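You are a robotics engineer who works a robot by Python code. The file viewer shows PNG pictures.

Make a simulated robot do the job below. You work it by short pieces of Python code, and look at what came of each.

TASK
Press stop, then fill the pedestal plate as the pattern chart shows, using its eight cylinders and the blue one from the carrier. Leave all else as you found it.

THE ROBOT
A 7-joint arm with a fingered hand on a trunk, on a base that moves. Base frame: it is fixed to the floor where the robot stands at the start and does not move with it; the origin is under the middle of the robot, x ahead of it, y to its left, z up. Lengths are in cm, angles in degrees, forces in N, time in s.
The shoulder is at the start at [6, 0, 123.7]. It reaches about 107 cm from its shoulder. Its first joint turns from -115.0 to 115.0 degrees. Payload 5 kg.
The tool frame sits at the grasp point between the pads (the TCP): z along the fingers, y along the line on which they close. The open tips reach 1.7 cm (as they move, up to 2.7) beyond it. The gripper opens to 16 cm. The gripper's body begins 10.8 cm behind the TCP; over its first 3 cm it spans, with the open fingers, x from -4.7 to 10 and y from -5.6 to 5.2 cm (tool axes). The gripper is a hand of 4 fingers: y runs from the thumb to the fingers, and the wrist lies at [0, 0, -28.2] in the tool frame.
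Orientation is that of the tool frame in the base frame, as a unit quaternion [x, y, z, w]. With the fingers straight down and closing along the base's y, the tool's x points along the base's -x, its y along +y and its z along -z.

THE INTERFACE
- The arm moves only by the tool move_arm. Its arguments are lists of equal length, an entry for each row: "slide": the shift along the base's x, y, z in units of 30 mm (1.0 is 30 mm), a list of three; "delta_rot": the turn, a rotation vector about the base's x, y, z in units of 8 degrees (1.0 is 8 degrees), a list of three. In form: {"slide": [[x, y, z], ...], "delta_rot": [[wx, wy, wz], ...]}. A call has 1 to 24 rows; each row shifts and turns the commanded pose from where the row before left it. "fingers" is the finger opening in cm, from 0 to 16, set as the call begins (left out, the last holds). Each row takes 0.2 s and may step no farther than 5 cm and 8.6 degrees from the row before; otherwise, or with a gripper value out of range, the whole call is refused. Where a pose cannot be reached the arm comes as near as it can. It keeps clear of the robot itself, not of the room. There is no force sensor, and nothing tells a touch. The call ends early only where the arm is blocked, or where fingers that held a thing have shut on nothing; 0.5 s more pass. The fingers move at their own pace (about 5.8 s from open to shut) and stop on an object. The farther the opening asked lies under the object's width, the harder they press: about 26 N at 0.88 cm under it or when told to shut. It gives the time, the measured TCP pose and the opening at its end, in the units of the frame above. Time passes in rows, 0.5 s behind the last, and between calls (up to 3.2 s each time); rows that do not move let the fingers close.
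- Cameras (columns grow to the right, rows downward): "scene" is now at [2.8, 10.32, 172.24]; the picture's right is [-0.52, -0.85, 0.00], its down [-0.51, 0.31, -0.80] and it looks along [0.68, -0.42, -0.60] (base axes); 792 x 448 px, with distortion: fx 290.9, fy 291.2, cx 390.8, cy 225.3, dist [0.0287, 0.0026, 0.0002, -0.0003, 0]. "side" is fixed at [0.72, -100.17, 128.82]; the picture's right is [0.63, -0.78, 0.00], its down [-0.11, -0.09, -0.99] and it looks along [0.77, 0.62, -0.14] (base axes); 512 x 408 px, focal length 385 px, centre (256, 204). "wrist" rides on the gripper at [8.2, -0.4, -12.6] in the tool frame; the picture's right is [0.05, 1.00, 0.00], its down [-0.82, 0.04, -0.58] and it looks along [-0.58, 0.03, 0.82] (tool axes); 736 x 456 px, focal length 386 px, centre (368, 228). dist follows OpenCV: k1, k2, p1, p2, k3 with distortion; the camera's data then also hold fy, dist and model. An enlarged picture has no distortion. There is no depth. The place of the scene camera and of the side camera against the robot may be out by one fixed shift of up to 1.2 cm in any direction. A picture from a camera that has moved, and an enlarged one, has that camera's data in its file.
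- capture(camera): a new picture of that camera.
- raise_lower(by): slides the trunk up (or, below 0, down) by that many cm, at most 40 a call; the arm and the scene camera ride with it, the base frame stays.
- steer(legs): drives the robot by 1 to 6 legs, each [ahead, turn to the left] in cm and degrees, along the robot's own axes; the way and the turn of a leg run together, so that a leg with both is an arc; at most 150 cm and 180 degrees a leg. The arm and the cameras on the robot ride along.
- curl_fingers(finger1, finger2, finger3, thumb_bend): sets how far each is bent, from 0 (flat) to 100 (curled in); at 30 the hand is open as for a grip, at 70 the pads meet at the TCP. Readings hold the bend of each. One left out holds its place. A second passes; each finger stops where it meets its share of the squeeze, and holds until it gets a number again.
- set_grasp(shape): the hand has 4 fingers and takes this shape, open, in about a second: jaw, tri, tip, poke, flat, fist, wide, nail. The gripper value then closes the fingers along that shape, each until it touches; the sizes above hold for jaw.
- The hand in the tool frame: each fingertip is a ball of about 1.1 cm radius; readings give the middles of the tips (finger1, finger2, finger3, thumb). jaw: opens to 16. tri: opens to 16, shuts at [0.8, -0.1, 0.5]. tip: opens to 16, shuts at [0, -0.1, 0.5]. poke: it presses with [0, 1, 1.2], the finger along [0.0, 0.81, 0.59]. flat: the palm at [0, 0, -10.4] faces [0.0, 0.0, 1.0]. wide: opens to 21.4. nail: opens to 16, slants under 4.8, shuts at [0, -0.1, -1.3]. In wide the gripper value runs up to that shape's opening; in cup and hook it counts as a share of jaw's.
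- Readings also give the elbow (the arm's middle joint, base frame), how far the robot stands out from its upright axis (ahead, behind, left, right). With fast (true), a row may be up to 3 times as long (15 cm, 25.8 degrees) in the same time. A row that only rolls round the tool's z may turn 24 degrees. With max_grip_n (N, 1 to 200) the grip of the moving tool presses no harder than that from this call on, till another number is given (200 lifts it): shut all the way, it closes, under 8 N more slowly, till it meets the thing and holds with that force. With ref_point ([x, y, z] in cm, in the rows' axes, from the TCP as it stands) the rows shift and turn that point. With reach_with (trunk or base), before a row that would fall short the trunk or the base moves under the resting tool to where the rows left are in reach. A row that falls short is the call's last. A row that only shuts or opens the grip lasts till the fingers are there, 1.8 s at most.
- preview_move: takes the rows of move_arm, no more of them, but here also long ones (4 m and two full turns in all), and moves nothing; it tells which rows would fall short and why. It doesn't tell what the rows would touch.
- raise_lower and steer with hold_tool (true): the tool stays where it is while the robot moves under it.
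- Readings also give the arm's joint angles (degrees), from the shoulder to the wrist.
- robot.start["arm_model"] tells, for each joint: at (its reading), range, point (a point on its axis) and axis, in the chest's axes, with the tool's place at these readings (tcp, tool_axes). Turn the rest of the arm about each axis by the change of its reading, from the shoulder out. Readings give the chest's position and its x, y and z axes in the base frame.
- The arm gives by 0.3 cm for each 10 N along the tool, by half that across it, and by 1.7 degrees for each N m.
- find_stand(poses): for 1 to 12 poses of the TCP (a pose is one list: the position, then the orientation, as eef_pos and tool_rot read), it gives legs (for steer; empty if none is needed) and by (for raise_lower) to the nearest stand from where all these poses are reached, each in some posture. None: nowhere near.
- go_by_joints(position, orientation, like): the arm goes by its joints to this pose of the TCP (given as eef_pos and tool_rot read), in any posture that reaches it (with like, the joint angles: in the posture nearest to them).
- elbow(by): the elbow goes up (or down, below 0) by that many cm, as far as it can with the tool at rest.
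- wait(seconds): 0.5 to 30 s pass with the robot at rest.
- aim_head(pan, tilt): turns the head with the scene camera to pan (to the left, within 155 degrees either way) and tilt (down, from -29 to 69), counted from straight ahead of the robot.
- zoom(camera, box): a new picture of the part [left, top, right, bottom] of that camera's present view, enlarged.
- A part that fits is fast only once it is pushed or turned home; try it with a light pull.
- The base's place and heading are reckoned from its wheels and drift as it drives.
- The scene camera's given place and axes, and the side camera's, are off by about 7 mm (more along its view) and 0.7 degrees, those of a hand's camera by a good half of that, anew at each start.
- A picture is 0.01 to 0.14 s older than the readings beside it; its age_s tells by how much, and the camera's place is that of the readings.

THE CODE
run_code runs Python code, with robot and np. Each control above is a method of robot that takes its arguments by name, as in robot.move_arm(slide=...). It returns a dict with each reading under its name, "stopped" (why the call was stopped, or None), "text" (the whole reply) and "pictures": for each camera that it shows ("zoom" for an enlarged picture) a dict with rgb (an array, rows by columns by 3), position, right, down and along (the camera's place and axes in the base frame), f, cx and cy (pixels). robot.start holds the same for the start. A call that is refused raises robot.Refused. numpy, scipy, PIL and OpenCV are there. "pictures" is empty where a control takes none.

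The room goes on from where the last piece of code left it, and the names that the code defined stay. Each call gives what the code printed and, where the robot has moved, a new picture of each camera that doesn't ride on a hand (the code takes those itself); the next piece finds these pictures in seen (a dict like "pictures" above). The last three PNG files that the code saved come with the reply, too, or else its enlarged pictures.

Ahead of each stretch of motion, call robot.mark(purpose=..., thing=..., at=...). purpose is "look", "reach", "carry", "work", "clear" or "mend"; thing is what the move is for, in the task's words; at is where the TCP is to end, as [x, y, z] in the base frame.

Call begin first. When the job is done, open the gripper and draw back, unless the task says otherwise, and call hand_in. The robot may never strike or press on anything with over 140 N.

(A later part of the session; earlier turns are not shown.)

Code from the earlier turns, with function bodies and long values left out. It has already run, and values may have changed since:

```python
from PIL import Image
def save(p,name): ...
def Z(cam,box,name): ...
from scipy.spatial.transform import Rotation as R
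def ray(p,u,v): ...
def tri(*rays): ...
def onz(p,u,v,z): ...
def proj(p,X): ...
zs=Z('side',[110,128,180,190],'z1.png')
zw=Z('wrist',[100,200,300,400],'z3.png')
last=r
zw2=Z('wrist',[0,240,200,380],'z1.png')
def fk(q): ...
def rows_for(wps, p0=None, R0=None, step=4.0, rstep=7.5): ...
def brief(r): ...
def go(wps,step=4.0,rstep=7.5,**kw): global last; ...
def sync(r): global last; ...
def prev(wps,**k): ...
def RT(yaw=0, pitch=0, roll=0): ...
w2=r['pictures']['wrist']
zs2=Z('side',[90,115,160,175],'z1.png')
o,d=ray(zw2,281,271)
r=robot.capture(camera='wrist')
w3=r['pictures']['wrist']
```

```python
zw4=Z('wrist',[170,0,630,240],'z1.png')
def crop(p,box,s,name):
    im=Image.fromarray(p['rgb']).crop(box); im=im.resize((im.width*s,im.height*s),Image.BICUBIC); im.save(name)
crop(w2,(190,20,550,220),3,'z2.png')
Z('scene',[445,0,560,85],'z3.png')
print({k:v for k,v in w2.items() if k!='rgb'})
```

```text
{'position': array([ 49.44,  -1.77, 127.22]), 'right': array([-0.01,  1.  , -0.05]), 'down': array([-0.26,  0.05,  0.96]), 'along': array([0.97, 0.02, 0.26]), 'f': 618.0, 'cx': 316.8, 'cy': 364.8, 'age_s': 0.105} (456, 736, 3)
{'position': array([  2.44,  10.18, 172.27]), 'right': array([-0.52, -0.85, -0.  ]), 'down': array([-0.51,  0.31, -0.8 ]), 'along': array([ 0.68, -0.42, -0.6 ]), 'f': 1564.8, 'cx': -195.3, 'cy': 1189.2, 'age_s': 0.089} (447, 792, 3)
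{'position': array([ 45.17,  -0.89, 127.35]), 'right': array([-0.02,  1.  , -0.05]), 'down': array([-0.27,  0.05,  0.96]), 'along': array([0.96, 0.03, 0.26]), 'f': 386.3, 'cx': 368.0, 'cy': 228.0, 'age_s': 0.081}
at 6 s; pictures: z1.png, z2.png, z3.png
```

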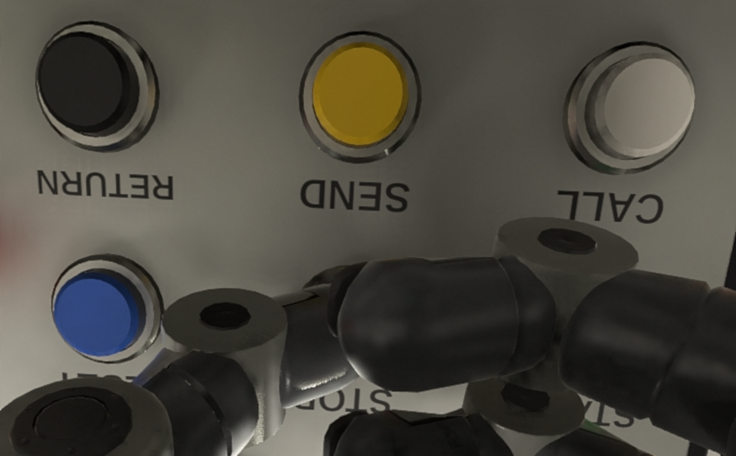

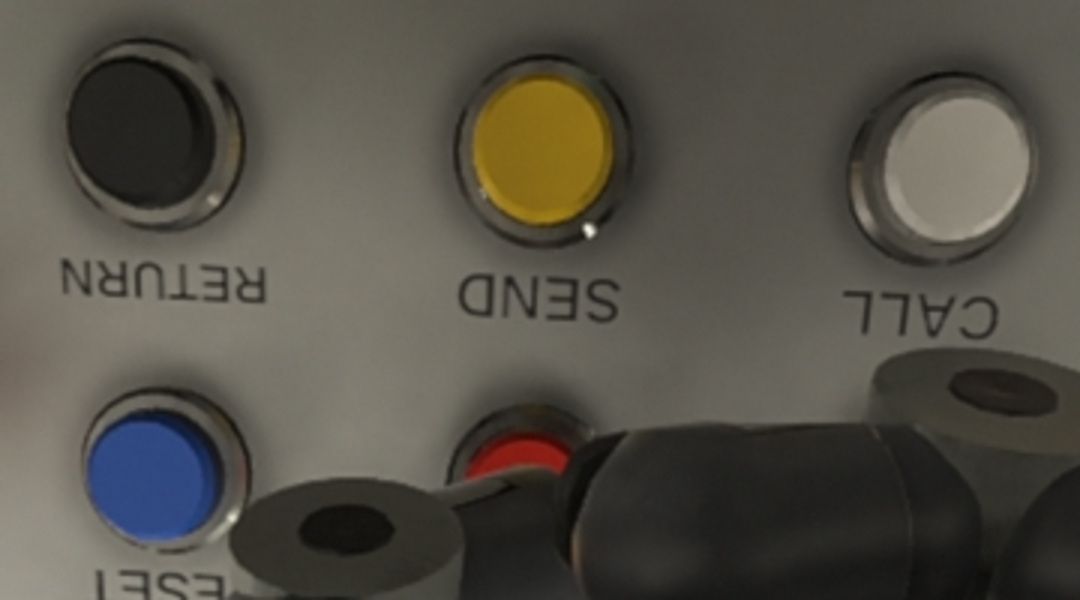

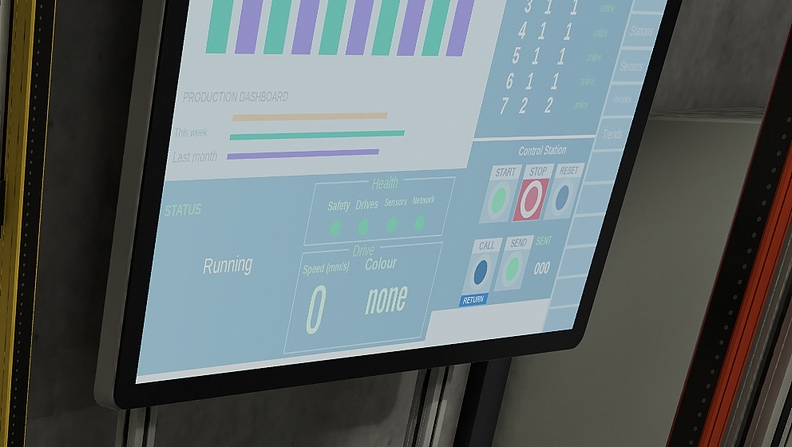

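```python
for k,a,b,c in (('ret',(130,132),(79,81),(zw2,156,105)),('call',(963,164),(651,103),(zw,381,162)),('send',(543,147),(360,92),(zw2,412,101)),('reset',(146,478),(91,317),None)):
    ra=ray(w2,190+a[0]/3,20+a[1]/3); rb=ray(zw4,*b)
    print(k,tri(ra,rb), tri(rb,ray(*c)) if c else '')
    o,d=rb; print('   at 65.3',o+d*(65.3-o[0])/d[0])
Rm=R.from_quat(last['tool_rot']); print(np.array(last['eef_pos'])+Rm.apply(last['fingertips']))
```

```text
ret (array([ 61.02,  -5.85, 125.5 ]), [0.01, 0.01]) (array([ 66.19,  -7.67, 124.73]), [0.01, 0.01])
   at 65.3 [ 65.3   -7.34 124.86]
call (array([ 65.26,   6.27, 124.67]), [0.07, 0.07]) (array([ 65.01,   5.93, 124.83]), [0.26, 0.26])
   at 65.3 [ 65.3    6.28 124.59]
send (array([ 66.18,  -0.6 , 124.68]), [0.1, 0.1]) (array([ 65.55,  -0.79, 124.8 ]), [0.14, 0.14])
   at 65.3 [ 65.3   -0.71 124.73]
reset (array([ 64.69,  -7.01, 130.43]), [0.09, 0.09]) 
   at 65.3 [ 65.3   -7.3  130.51]
[[ 59.22   0.11 129.13]
 [ 60.26   0.16 131.94]
 [ 61.32   0.05 134.76]
 [ 64.13  -1.09 130.5 ]]
at 6 s; pictures: none, as the robot has not moved
```

```python
r=robot.wait(seconds=0.5); brief(r)
zs3=Z('side',[100,105,180,175],'z1.png')
```

```text
{'stopped': None, 'time_s': 6.7, 'eef_pos': [63.99, -1.16, 130.54], 'tool_rot': [0.001, 0.82, -0.004, 0.573], 'gripper_width': 0.0, 'joint angles': [34.2, -8.2, 30.7, 137.2, -7.1, -23.8, -69.2], 'elbow': [5.47, 2.81, 162.54]}
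{'position': array([   0.72, -100.17,  128.82]), 'right': array([ 0.63, -0.78,  0.  ]), 'down': array([-0.11, -0.09, -0.99]), 'along': array([ 0.77,  0.62, -0.14]), 'f': 2242.5, 'cx': 932.1, 'cy': 577.0, 'age_s': 0.094} (408, 512, 3)
at 7 s; pictures: scene, side, z1.png
```

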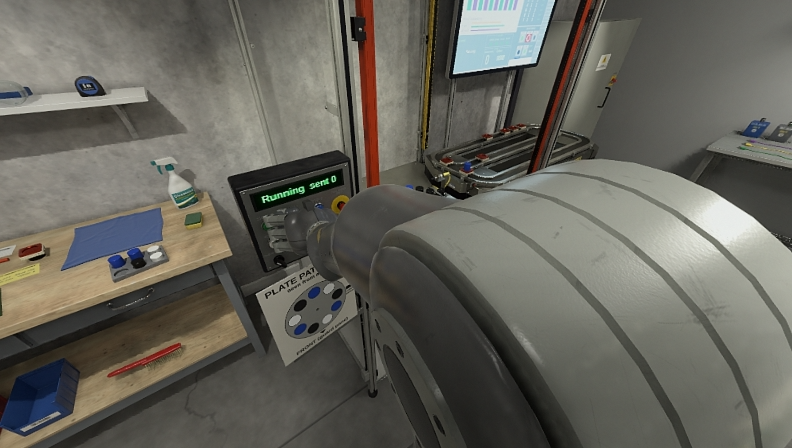

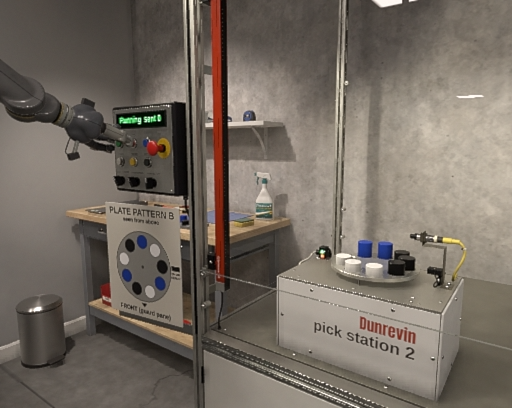

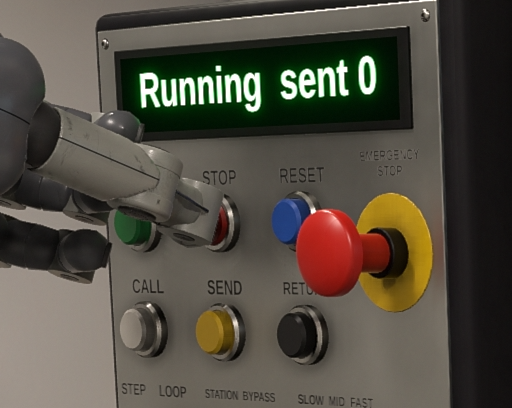

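```python
print(r['text'])
zs5=Z('side',[90,115,160,175],'z1.png')
a=Image.fromarray(zs2['rgb']).crop((240,130,360,250)).resize((600,600),Image.BICUBIC)
b=Image.fromarray(zs5['rgb']).crop((240,130,360,250)).resize((600,600),Image.BICUBIC)
Image.fromarray(np.hstack([np.array(a),np.array(b),(np.array(a)*0.5+np.array(b)*0.5).astype('uint8')])).save('z1.png')
zw5=Z('wrist',[290,130,470,270],'z2.png')
Image.fromarray((255*(zw5['rgb']/255.)**0.5).astype('uint8')).save('z2.png')
```

```text
time_s: 6.7
eef_pos: [63.99, -1.16, 130.54]
tool_rot: [0.001, 0.82, -0.004, 0.573]
gripper_width: 0.0
shape: poke
bend: [81.0, 80.0, 81.0, 35.0]
fingertips: [[2.97, 1.43, -3.95], [-0.03, 1.47, -3.95], [-3.04, 1.35, -3.92], [-0.02, 0.16, 0.27]]
joint angles: [34.2, -8.2, 30.7, 137.2, -7.1, -23.8, -69.2]
elbow: [5.47, 2.81, 162.54]
trunk travel left (down, up): [-84.6, 14.4]
robot x, y, heading: [0.03, -0.04, 0.3]
stands out: [66.3, 30.2, 34.5, 34.5]
chest position: [-0.25, -0.04, 123.65]
chest axes: [[1.0, 0.0, 0.0025], [0.0, 1.0, 0.0006], [-0.0025, -0.0006, 1.0]]
head pan, tilt: [-31.4, 37.1]
{'position': array([   0.72, -100.17,  128.82]), 'right': array([ 0.63, -0.78,  0.  ]), 'down': array([-0.11, -0.09, -0.99]), 'along': array([ 0.77,  0.62, -0.14]), 'f': 2616.2, 'cx': 1146.8, 'cy': 605.2, 'age_s': 0.094} (408, 512, 3)
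{'position': array([ 49.35,  -1.66, 127.13]), 'right': array([-0.01,  1.  , -0.05]), 'down': array([-0.26,  0.05,  0.96]), 'along': array([0.97, 0.03, 0.26]), 'f': 1258.1, 'cx': 328.9, 'cy': 319.2, 'age_s': 0.113} (456, 736, 3)
at 7 s; pictures: z1.png, z2.png
```

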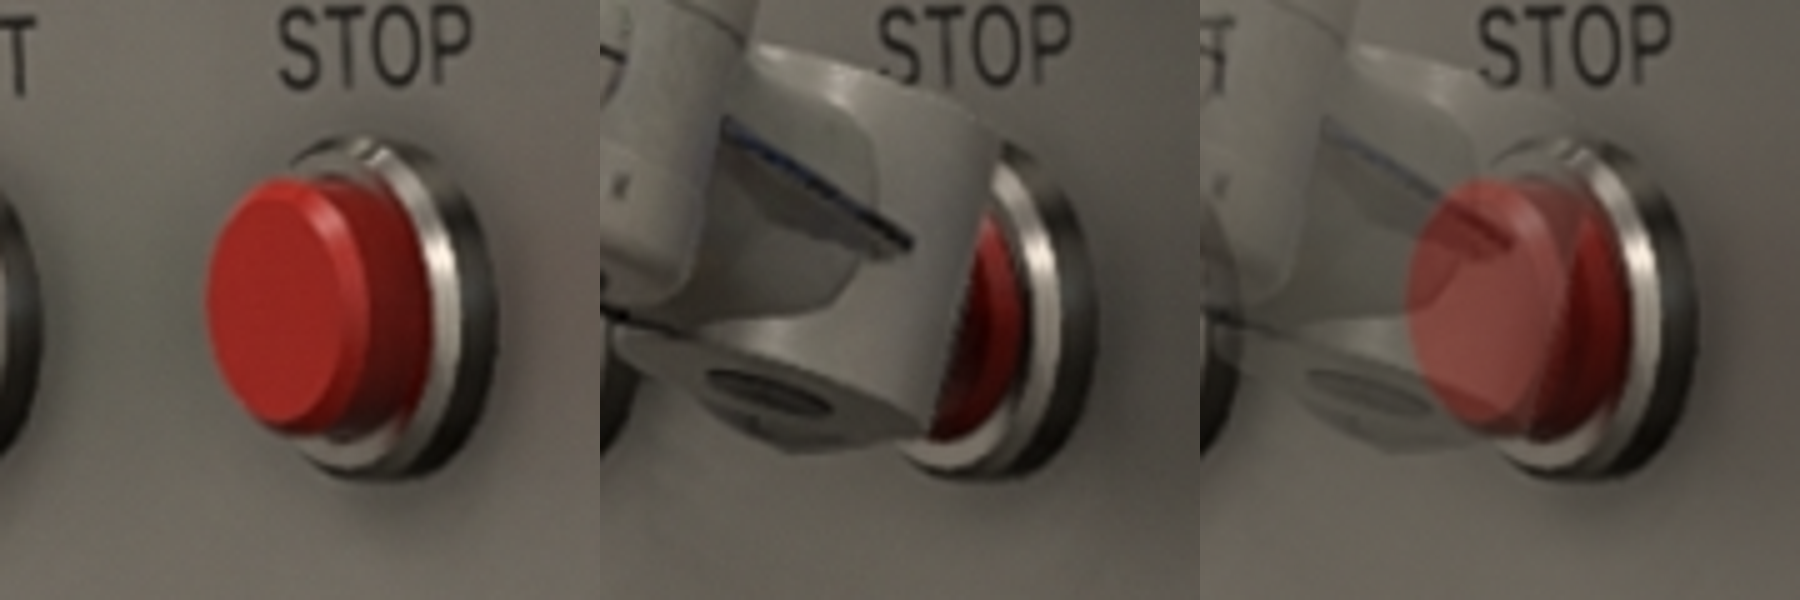

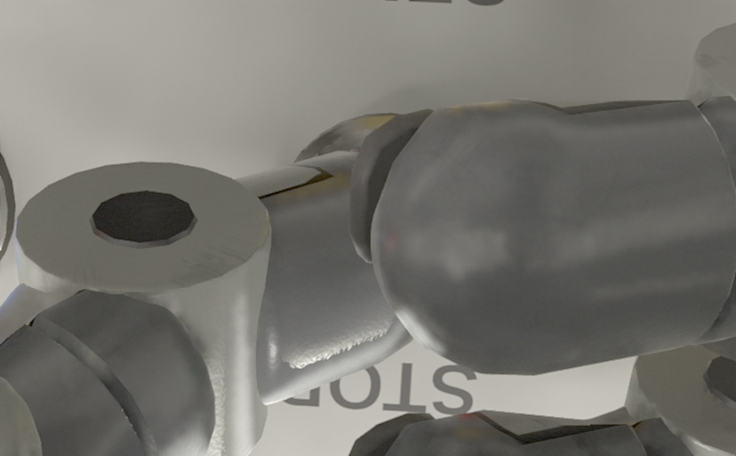

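```python
robot.mark(purpose='clear',thing='stop button',at=[59.8,-0.9,131])
r=go([([59.8,-0.9,131.0],None,2.5)])
zs3=Z('side',[100,105,180,175],'z1.png')
Z('scene',[445,0,560,85],'z3.png');
```

```text
{'stopped': None, 'time_s': 7.8, 'eef_pos': [59.69, -0.95, 130.87], 'tool_rot': [-0.001, 0.819, -0.002, 0.573], 'gripper_width': 0.0, 'joint angles': [29.3, -15.8, 24.4, 143.2, -15.2, -23.8, -60.1], 'elbow': [0.66, 4.7, 161.78]}
{'position': array([   0.72, -100.17,  128.82]), 'right': array([ 0.63, -0.78,  0.  ]), 'down': array([-0.11, -0.09, -0.99]), 'along': array([ 0.77,  0.62, -0.14]), 'f': 2242.5, 'cx': 932.1, 'cy': 577.0, 'age_s': 0.09} (408, 512, 3)
{'position': array([  2.82,  10.28, 172.26]), 'right': array([-0.52, -0.85,  0.  ]), 'down': array([-0.51,  0.31, -0.8 ]), 'along': array([ 0.68, -0.42, -0.6 ]), 'f': 1564.8, 'cx': -195.3, 'cy': 1189.2, 'age_s': 0.093} (447, 792, 3)
at 8 s; pictures: scene, side, z1.png, z3.png
```

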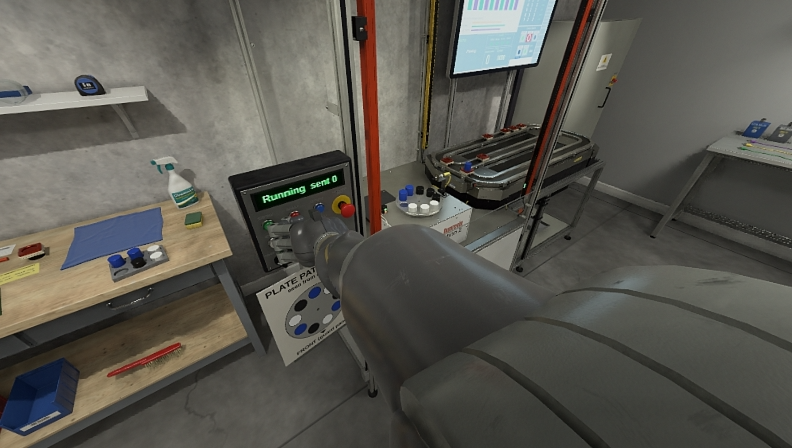

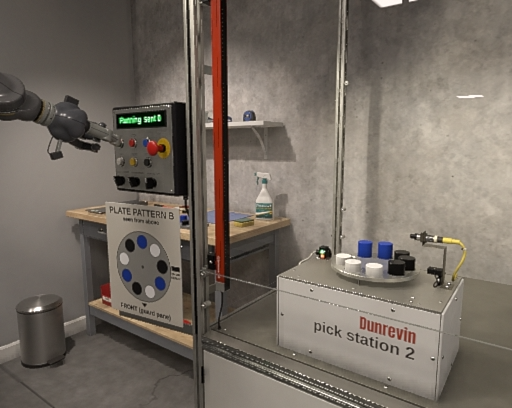

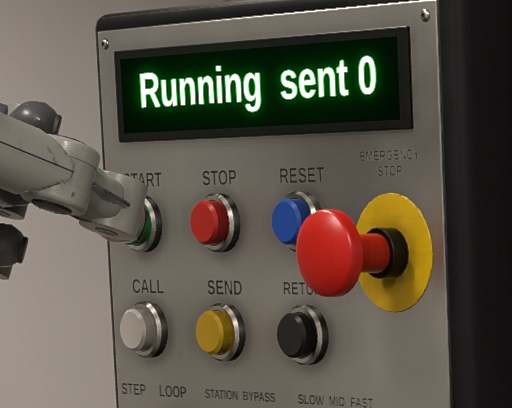

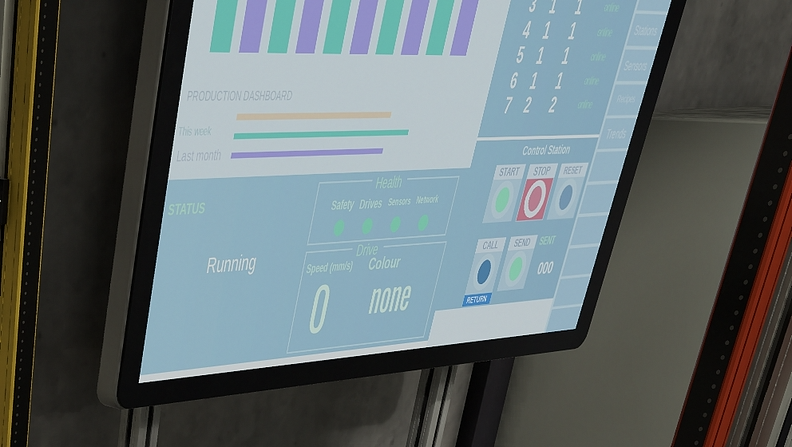

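```python
r=robot.wait(seconds=2); brief(r)
zs3=Z('side',[100,105,180,175],'z1.png')
sB2=Z('scene',[415,110,555,215],'z2.png')
r=robot.capture(camera='wrist'); w4=r['pictures']['wrist']; save(w4,'z3.png')
```

```text
{'stopped': None, 'time_s': 9.8, 'eef_pos': [59.69, -0.9, 130.88], 'tool_rot': [0.0, 0.82, -0.004, 0.573], 'gripper_width': 0.0, 'joint angles': [29.3, -15.8, 24.4, 143.2, -15.2, -23.7, -60.1], 'elbow': [0.66, 4.7, 161.78]}
{'position': array([   0.72, -100.17,  128.82]), 'right': array([ 0.63, -0.78,  0.  ]), 'down': array([-0.11, -0.09, -0.99]), 'along': array([ 0.77,  0.62, -0.14]), 'f': 2242.5, 'cx': 932.1, 'cy': 577.0, 'age_s': 0.116} (408, 512, 3)
{'position': array([  2.8 ,  10.31, 172.26]), 'right': array([-0.52, -0.85,  0.  ]), 'down': array([-0.51,  0.31, -0.8 ]), 'along': array([ 0.68, -0.42, -0.6 ]), 'f': 1244.7, 'cx': -3.9, 'cy': 490.7, 'age_s': 0.085} (447, 792, 3)
at 10 s; pictures: scene, side, z1.png, z2.png, z3.png
```

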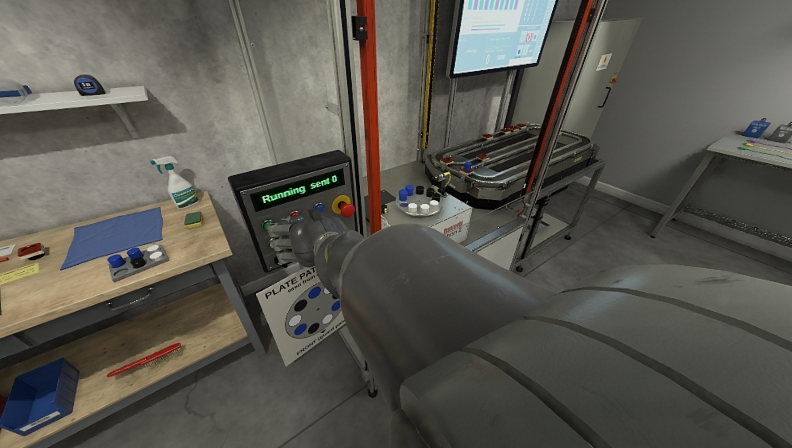

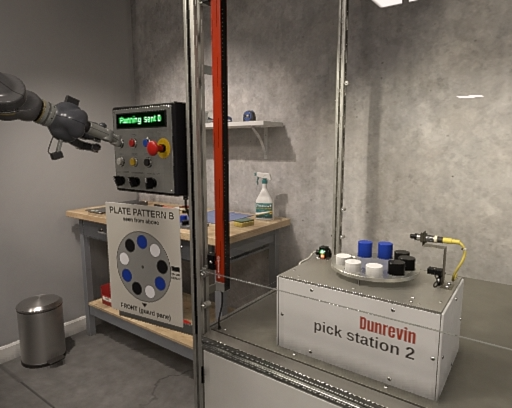

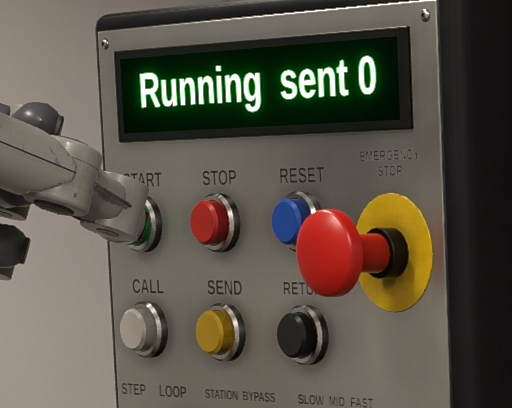

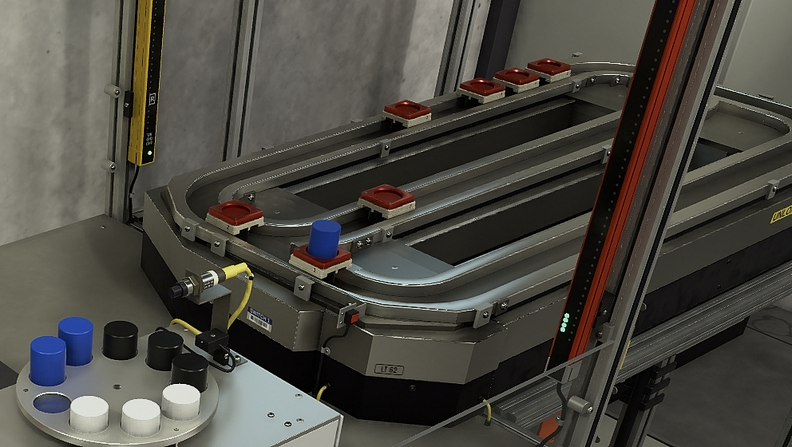

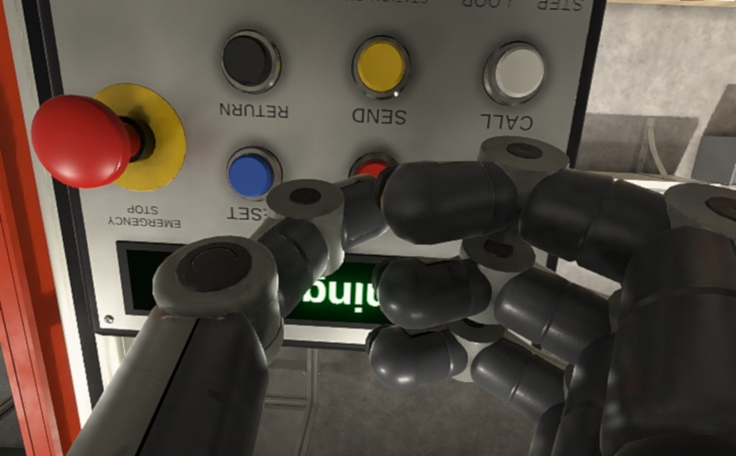

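```python
robot.mark(purpose='mend',thing='stop button',at=[65.4,-0.7,131.05])
r=go([([63.0,-0.7,131.1],None,1.7),([65.4,-0.7,131.1],None,0.8)])
print(r['fingertips'],r['chest position'])
zs3=Z('side',[100,105,180,175],'z2.png')
zs6=Z('side',[90,115,160,175],'z1.png')
ims=[np.array(Image.fromarray(z['rgb']).crop((240,130,360,250)).resize((600,600),Image.BICUBIC)) for z in (zs5,zs6)]
Image.fromarray(np.hstack(ims)).save('z1.png')
```

```text
{'stopped': None, 'time_s': 11.0, 'eef_pos': [64.03, -1.22, 130.73], 'tool_rot': [0.003, 0.821, -0.004, 0.571], 'gripper_width': 0.0, 'joint angles': [34.5, -7.9, 31.2, 136.5, -6.9, -22.9, -69.8], 'elbow': [5.41, 2.72, 162.68]}
[[2.97, 1.43, -3.95], [-0.03, 1.47, -3.95], [-3.04, 1.35, -3.92], [-0.02, 0.35, 0.12]] [-0.44, -0.22, 123.63]
{'position': array([   0.72, -100.17,  128.82]), 'right': array([ 0.63, -0.78,  0.  ]), 'down': array([-0.11, -0.09, -0.99]), 'along': array([ 0.77,  0.62, -0.14]), 'f': 2242.5, 'cx': 932.1, 'cy': 577.0, 'age_s': 0.084} (408, 512, 3)
{'position': array([   0.72, -100.17,  128.82]), 'right': array([ 0.63, -0.78,  0.  ]), 'down': array([-0.11, -0.09, -0.99]), 'along': array([ 0.77,  0.62, -0.14]), 'f': 2616.2, 'cx': 1146.8, 'cy': 605.2, 'age_s': 0.084} (408, 512, 3)
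at 11 s; pictures: scene, side, z2.png, z1.png
```

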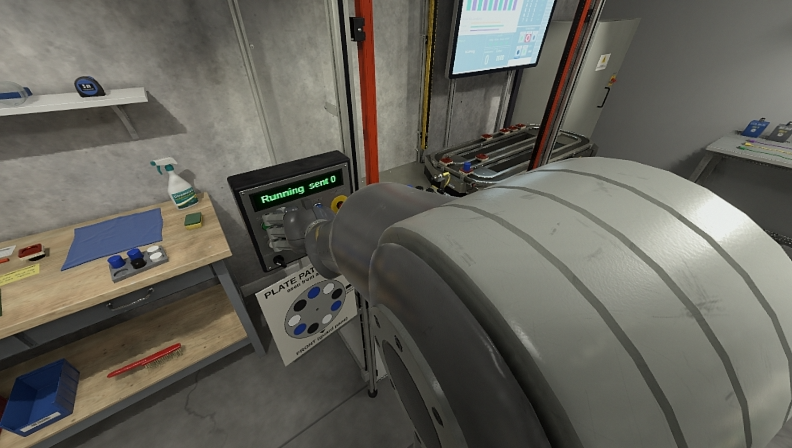

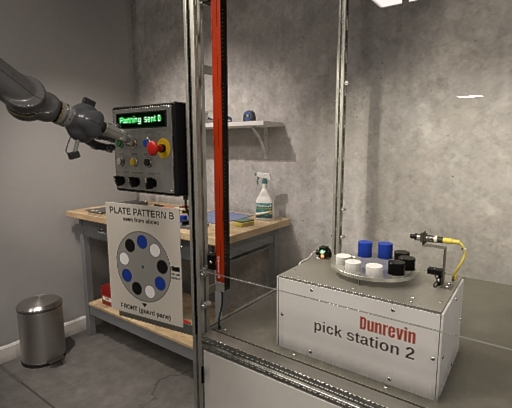

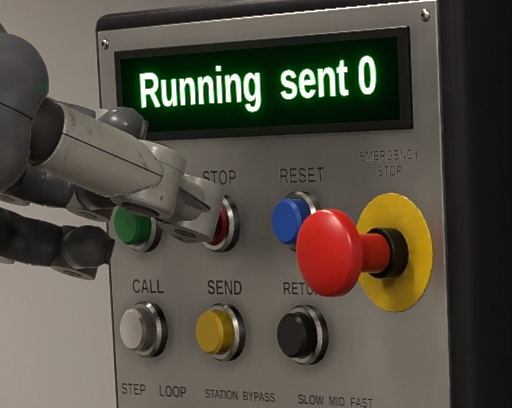

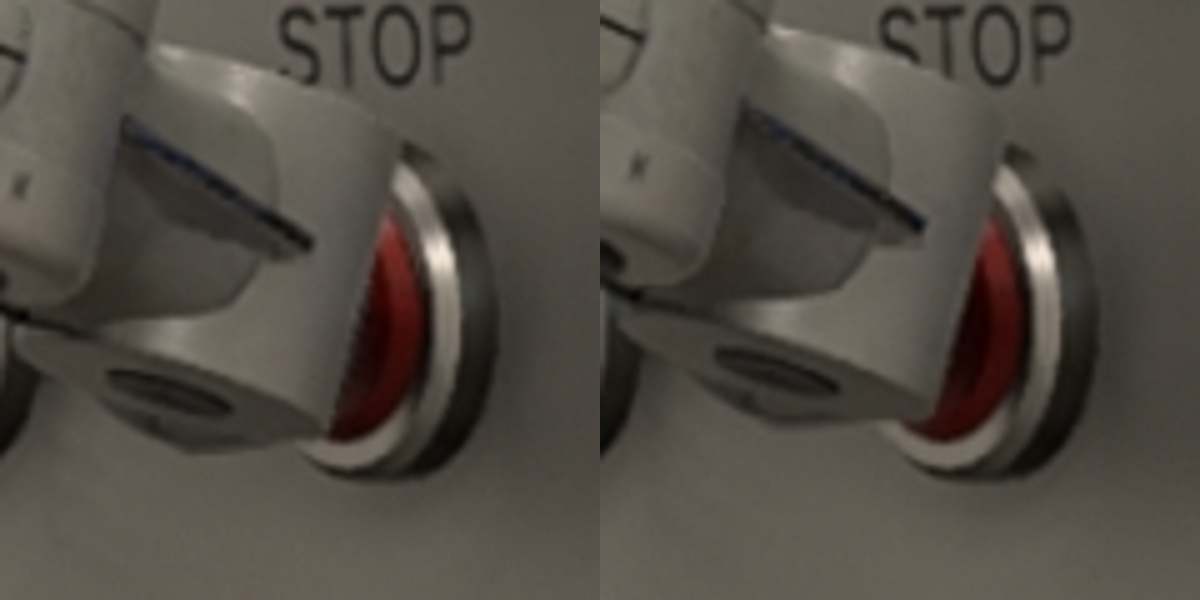

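```python
r=robot.wait(seconds=3); brief(r)
zs3=Z('side',[100,105,180,175],'z2.png')
Z('scene',[445,0,560,85],'z3.png');
```

```text
{'stopped': None, 'time_s': 14.0, 'eef_pos': [63.8, -0.7, 130.85], 'tool_rot': [0.0, 0.821, -0.003, 0.571], 'gripper_width': 0.0, 'joint angles': [34.3, -8.3, 31.2, 136.8, -7.2, -23.0, -69.3], 'elbow': [5.22, 2.87, 162.55]}
{'position': array([   0.72, -100.17,  128.82]), 'right': array([ 0.63, -0.78,  0.  ]), 'down': array([-0.11, -0.09, -0.99]), 'along': array([ 0.77,  0.62, -0.14]), 'f': 2242.5, 'cx': 932.1, 'cy': 577.0, 'age_s': 0.107} (408, 512, 3)
{'position': array([  2.12,  10.26, 172.27]), 'right': array([-0.52, -0.85, -0.  ]), 'down': array([-0.51,  0.31, -0.8 ]), 'along': array([ 0.68, -0.42, -0.6 ]), 'f': 1564.8, 'cx': -195.3, 'cy': 1189.2, 'age_s': 0.109} (447, 792, 3)
at 14 s; pictures: scene, side, z2.png, z3.png
```

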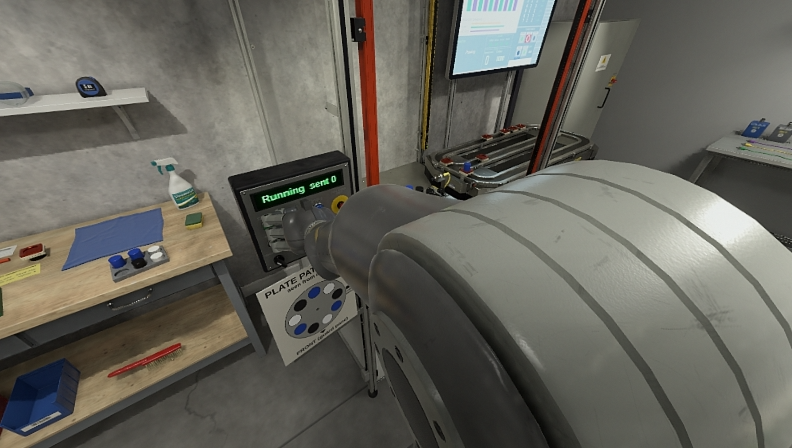

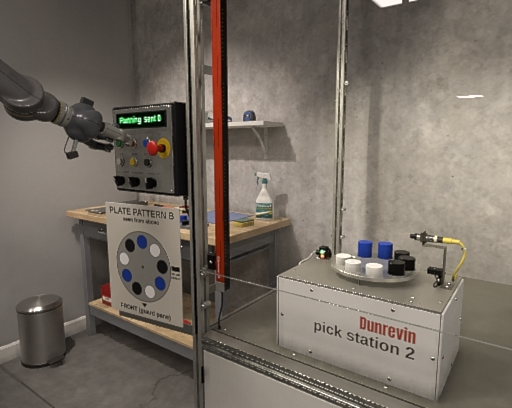

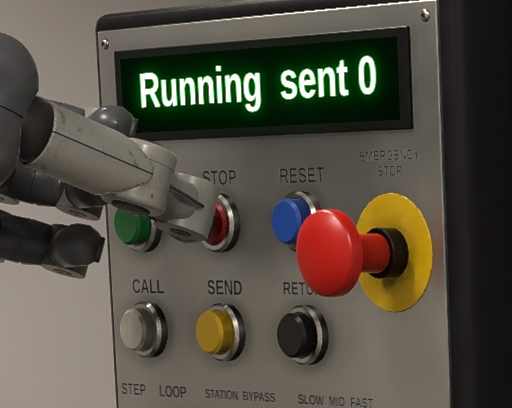

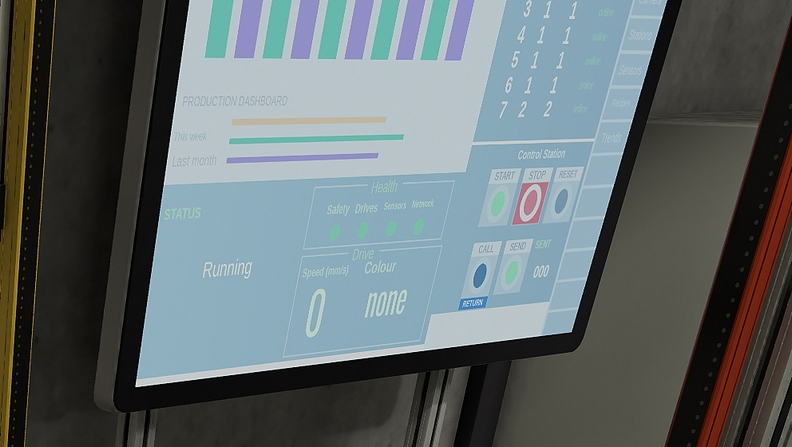

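```python
robot.mark(purpose='clear',thing='stop button',at=[59.8,-0.9,131.2])
r=go([([59.8,-0.9,131.2],None,3)])
zs3=Z('side',[100,105,180,175],'z1.png')
Z('scene',[330,0,620,150],'z3.png');
Z('scene',[0,225,90,300],'z2.png');
```

```text
{'stopped': None, 'time_s': 15.6, 'eef_pos': [59.69, -0.88, 131.22], 'tool_rot': [-0.001, 0.819, 0.0, 0.574], 'gripper_width': 0.0, 'joint angles': [28.8, -16.2, 23.9, 143.4, -16.0, -23.8, -59.0], 'elbow': [0.26, 4.78, 161.86]}
{'position': array([   0.72, -100.17,  128.82]), 'right': array([ 0.63, -0.78,  0.  ]), 'down': array([-0.11, -0.09, -0.99]), 'along': array([ 0.77,  0.62, -0.14]), 'f': 2242.5, 'cx': 932.1, 'cy': 577.0, 'age_s': 0.084} (408, 512, 3)
{'position': array([  2.76,  10.32, 172.26]), 'right': array([-0.52, -0.85,  0.  ]), 'down': array([-0.51,  0.31, -0.8 ]), 'along': array([ 0.68, -0.42, -0.6 ]), 'f': 806.9, 'cx': 168.1, 'cy': 614.7, 'age_s': 0.087} (447, 792, 3)
{'position': array([  2.76,  10.32, 172.26]), 'right': array([-0.52, -0.85,  0.  ]), 'down': array([-0.51,  0.31, -0.8 ]), 'along': array([ 0.68, -0.42, -0.6 ]), 'f': 1793.7, 'cx': 2420.8, 'cy': 2.4, 'age_s': 0.087} (447, 792, 3)
at 16 s; pictures: scene, side, z1.png, z3.png, z2.png
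```

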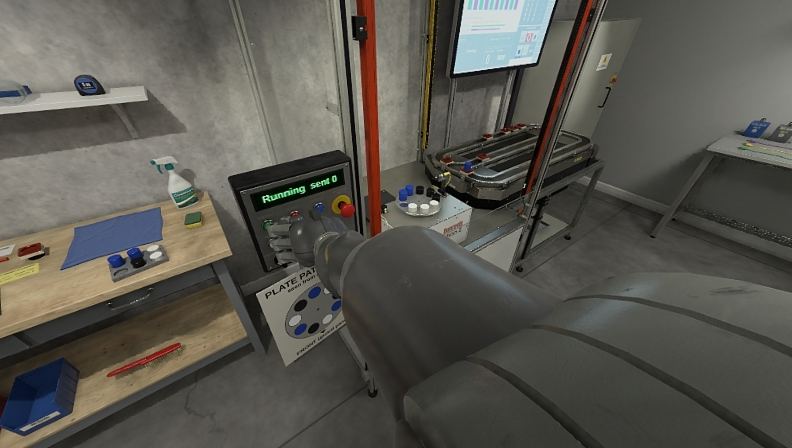

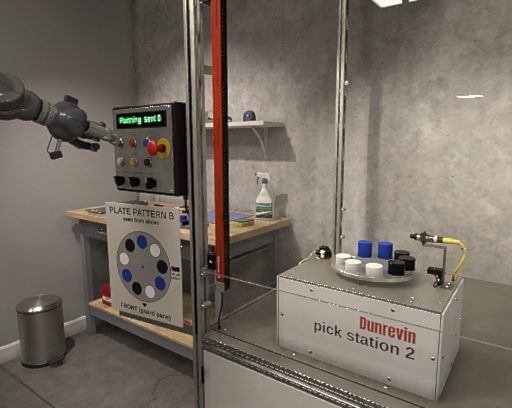

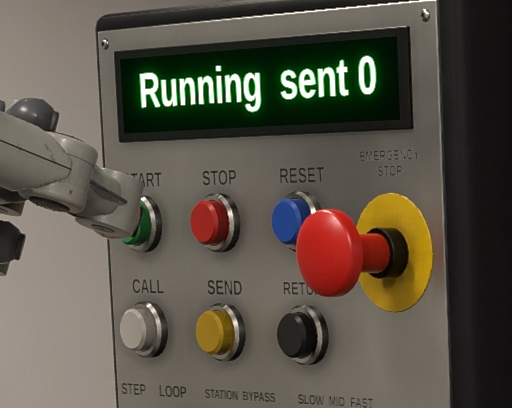

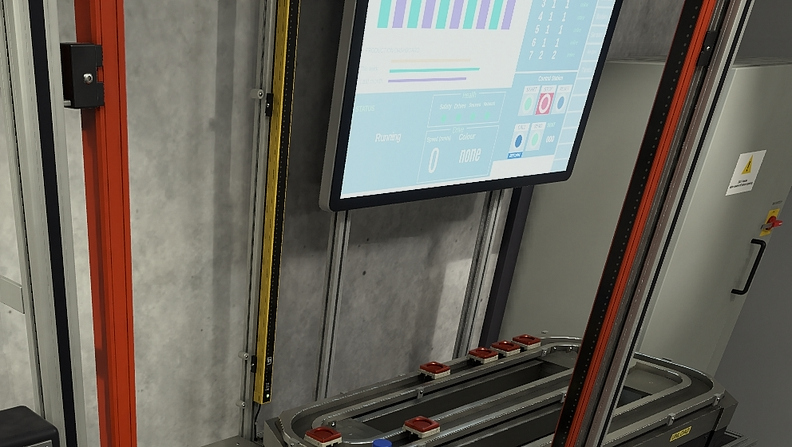

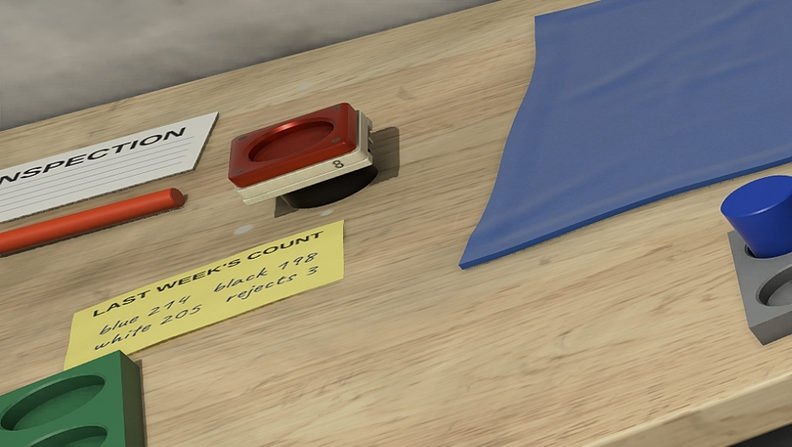

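```python
sc0=seen['scene']
sA=Z('scene',[375,165,475,225],'a.png')
sB=Z('scene',[415,110,555,215],'b.png')
robot.mark(purpose='look',thing='status lights of the cell',at=[59.8,-0.9,131.2])
r=robot.aim_head(pan=-40,tilt=3); 
p=robot.capture(camera='scene')['pictures']['scene']; sc1=p
save(p,'z1.png')
```

```text
{'position': array([  2.76,  10.32, 172.26]), 'right': array([-0.52, -0.85,  0.  ]), 'down': array([-0.51,  0.31, -0.8 ]), 'along': array([ 0.68, -0.42, -0.6 ]), 'f': 2173.3, 'cx': 141.3, 'cy': 449.4, 'age_s': 0.087} (447, 792, 3)
{'position': array([  2.76,  10.32, 172.26]), 'right': array([-0.52, -0.85,  0.  ]), 'down': array([-0.51,  0.31, -0.8 ]), 'along': array([ 0.68, -0.42, -0.6 ]), 'f': 1244.7, 'cx': -3.9, 'cy': 490.7, 'age_s': 0.087} (447, 792, 3)
at 17 s; pictures: scene, side, a.png, b.png, z1.png
```

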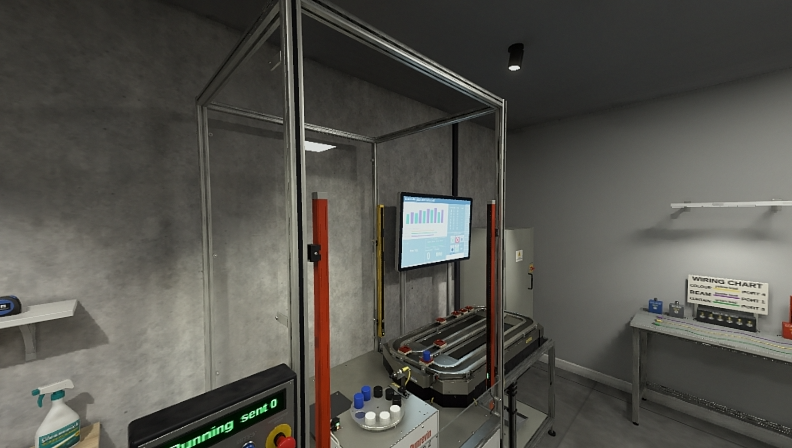

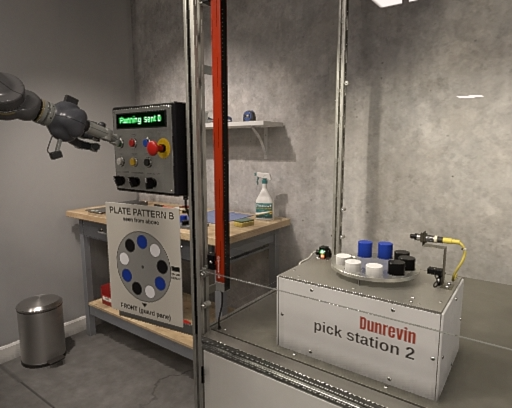

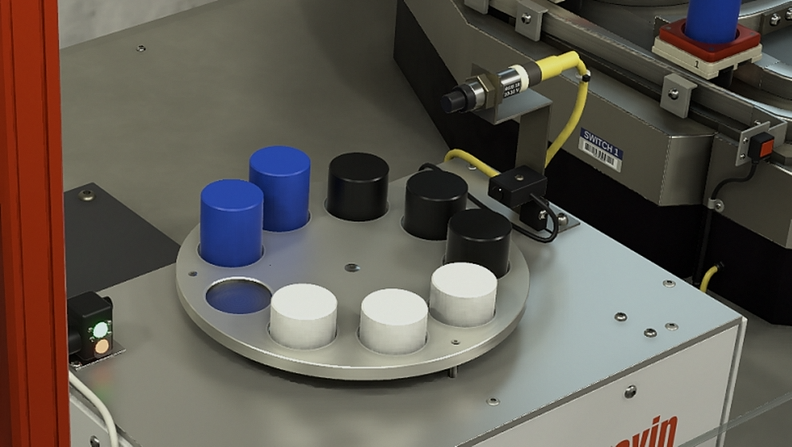

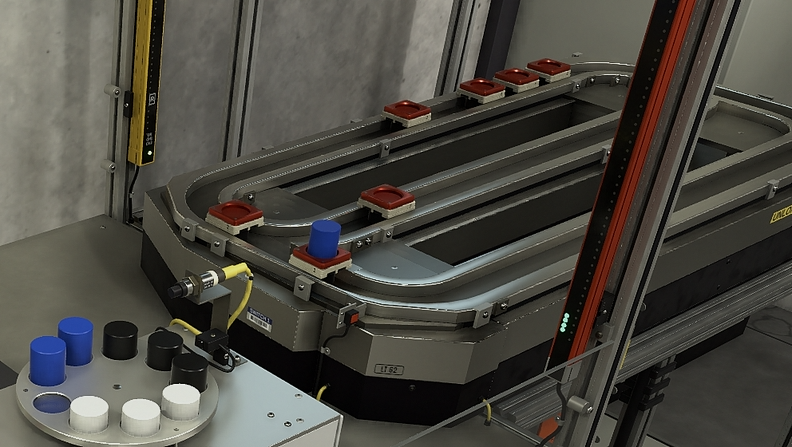

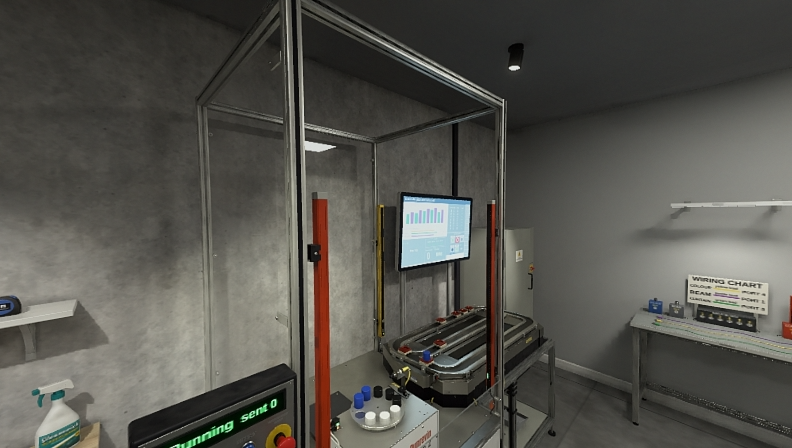

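```python
Z('scene',[390,185,485,275],'z1.png');
Z('scene',[490,225,560,320],'z2.png');
Z('scene',[630,265,792,360],'z3.png');
```

```text
{'position': array([  2.53,   8.51, 178.81]), 'right': array([-0.64, -0.77,  0.  ]), 'down': array([-0.04,  0.03, -1.  ]), 'along': array([ 0.76, -0.64, -0.05]), 'f': 1447.6, 'cx': 164.0, 'cy': 200.0, 'age_s': 0.115} (447, 792, 3)
{'position': array([  2.53,   8.51, 178.81]), 'right': array([-0.64, -0.77,  0.  ]), 'down': array([-0.04,  0.03, -1.  ]), 'along': array([ 0.76, -0.64, -0.05]), 'f': 1379.5, 'cx': -235.5, 'cy': 1.4, 'age_s': 0.115} (447, 792, 3)
{'position': array([  2.53,   8.51, 178.81]), 'right': array([-0.64, -0.77,  0.  ]), 'down': array([-0.04,  0.03, -1.  ]), 'along': array([ 0.76, -0.64, -0.05]), 'f': 1387.7, 'cx': -1066.8, 'cy': -178.7, 'age_s': 0.115} (447, 792, 3)
at 17 s; pictures: z1.png, z2.png, z3.png
```

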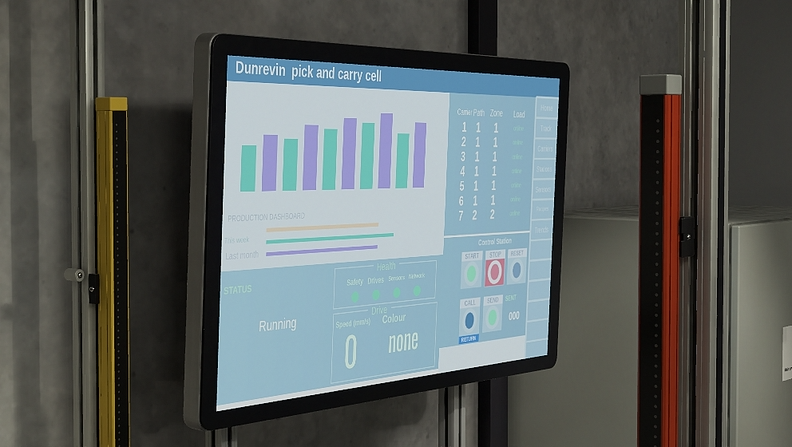

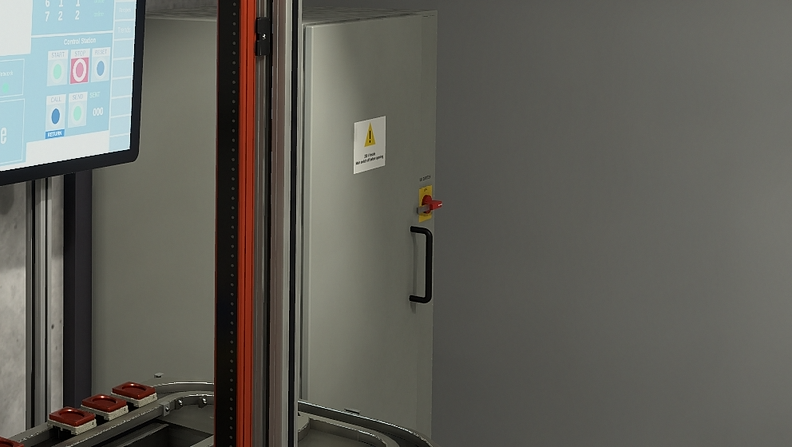

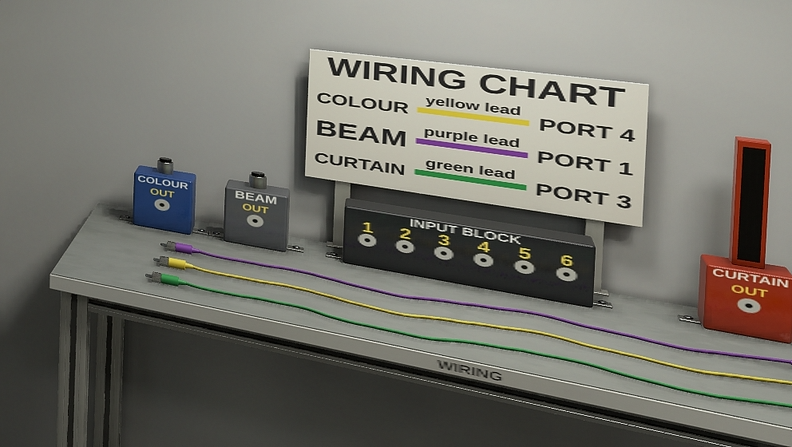

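```python
a=robot.start['pictures']['side']['rgb'].astype(float); b=robot.capture(camera='side')['pictures']['side']['rgb'].astype(float)
Image.fromarray(np.clip(np.abs(a-b)*5,0,255).astype('uint8')).resize((1024,816)).save('z1.png')
a=robot.start['pictures']['scene']['rgb'].astype(float); b=sc0['rgb'].astype(float)
Image.fromarray(np.clip(np.abs(a-b)*3,0,255).astype('uint8')).resize((1584,896)).save('z2.png')
Z('scene',[435,225,480,265],'z3.png');
```

```text
{'position': array([  2.53,   8.51, 178.81]), 'right': array([-0.64, -0.77,  0.  ]), 'down': array([-0.04,  0.03, -1.  ]), 'along': array([ 0.76, -0.64, -0.05]), 'f': 3260.0, 'cx': -350.1, 'cy': 3.4, 'age_s': 0.115} (447, 792, 3)
at 17 s; pictures: z1.png, z2.png, z3.png
```

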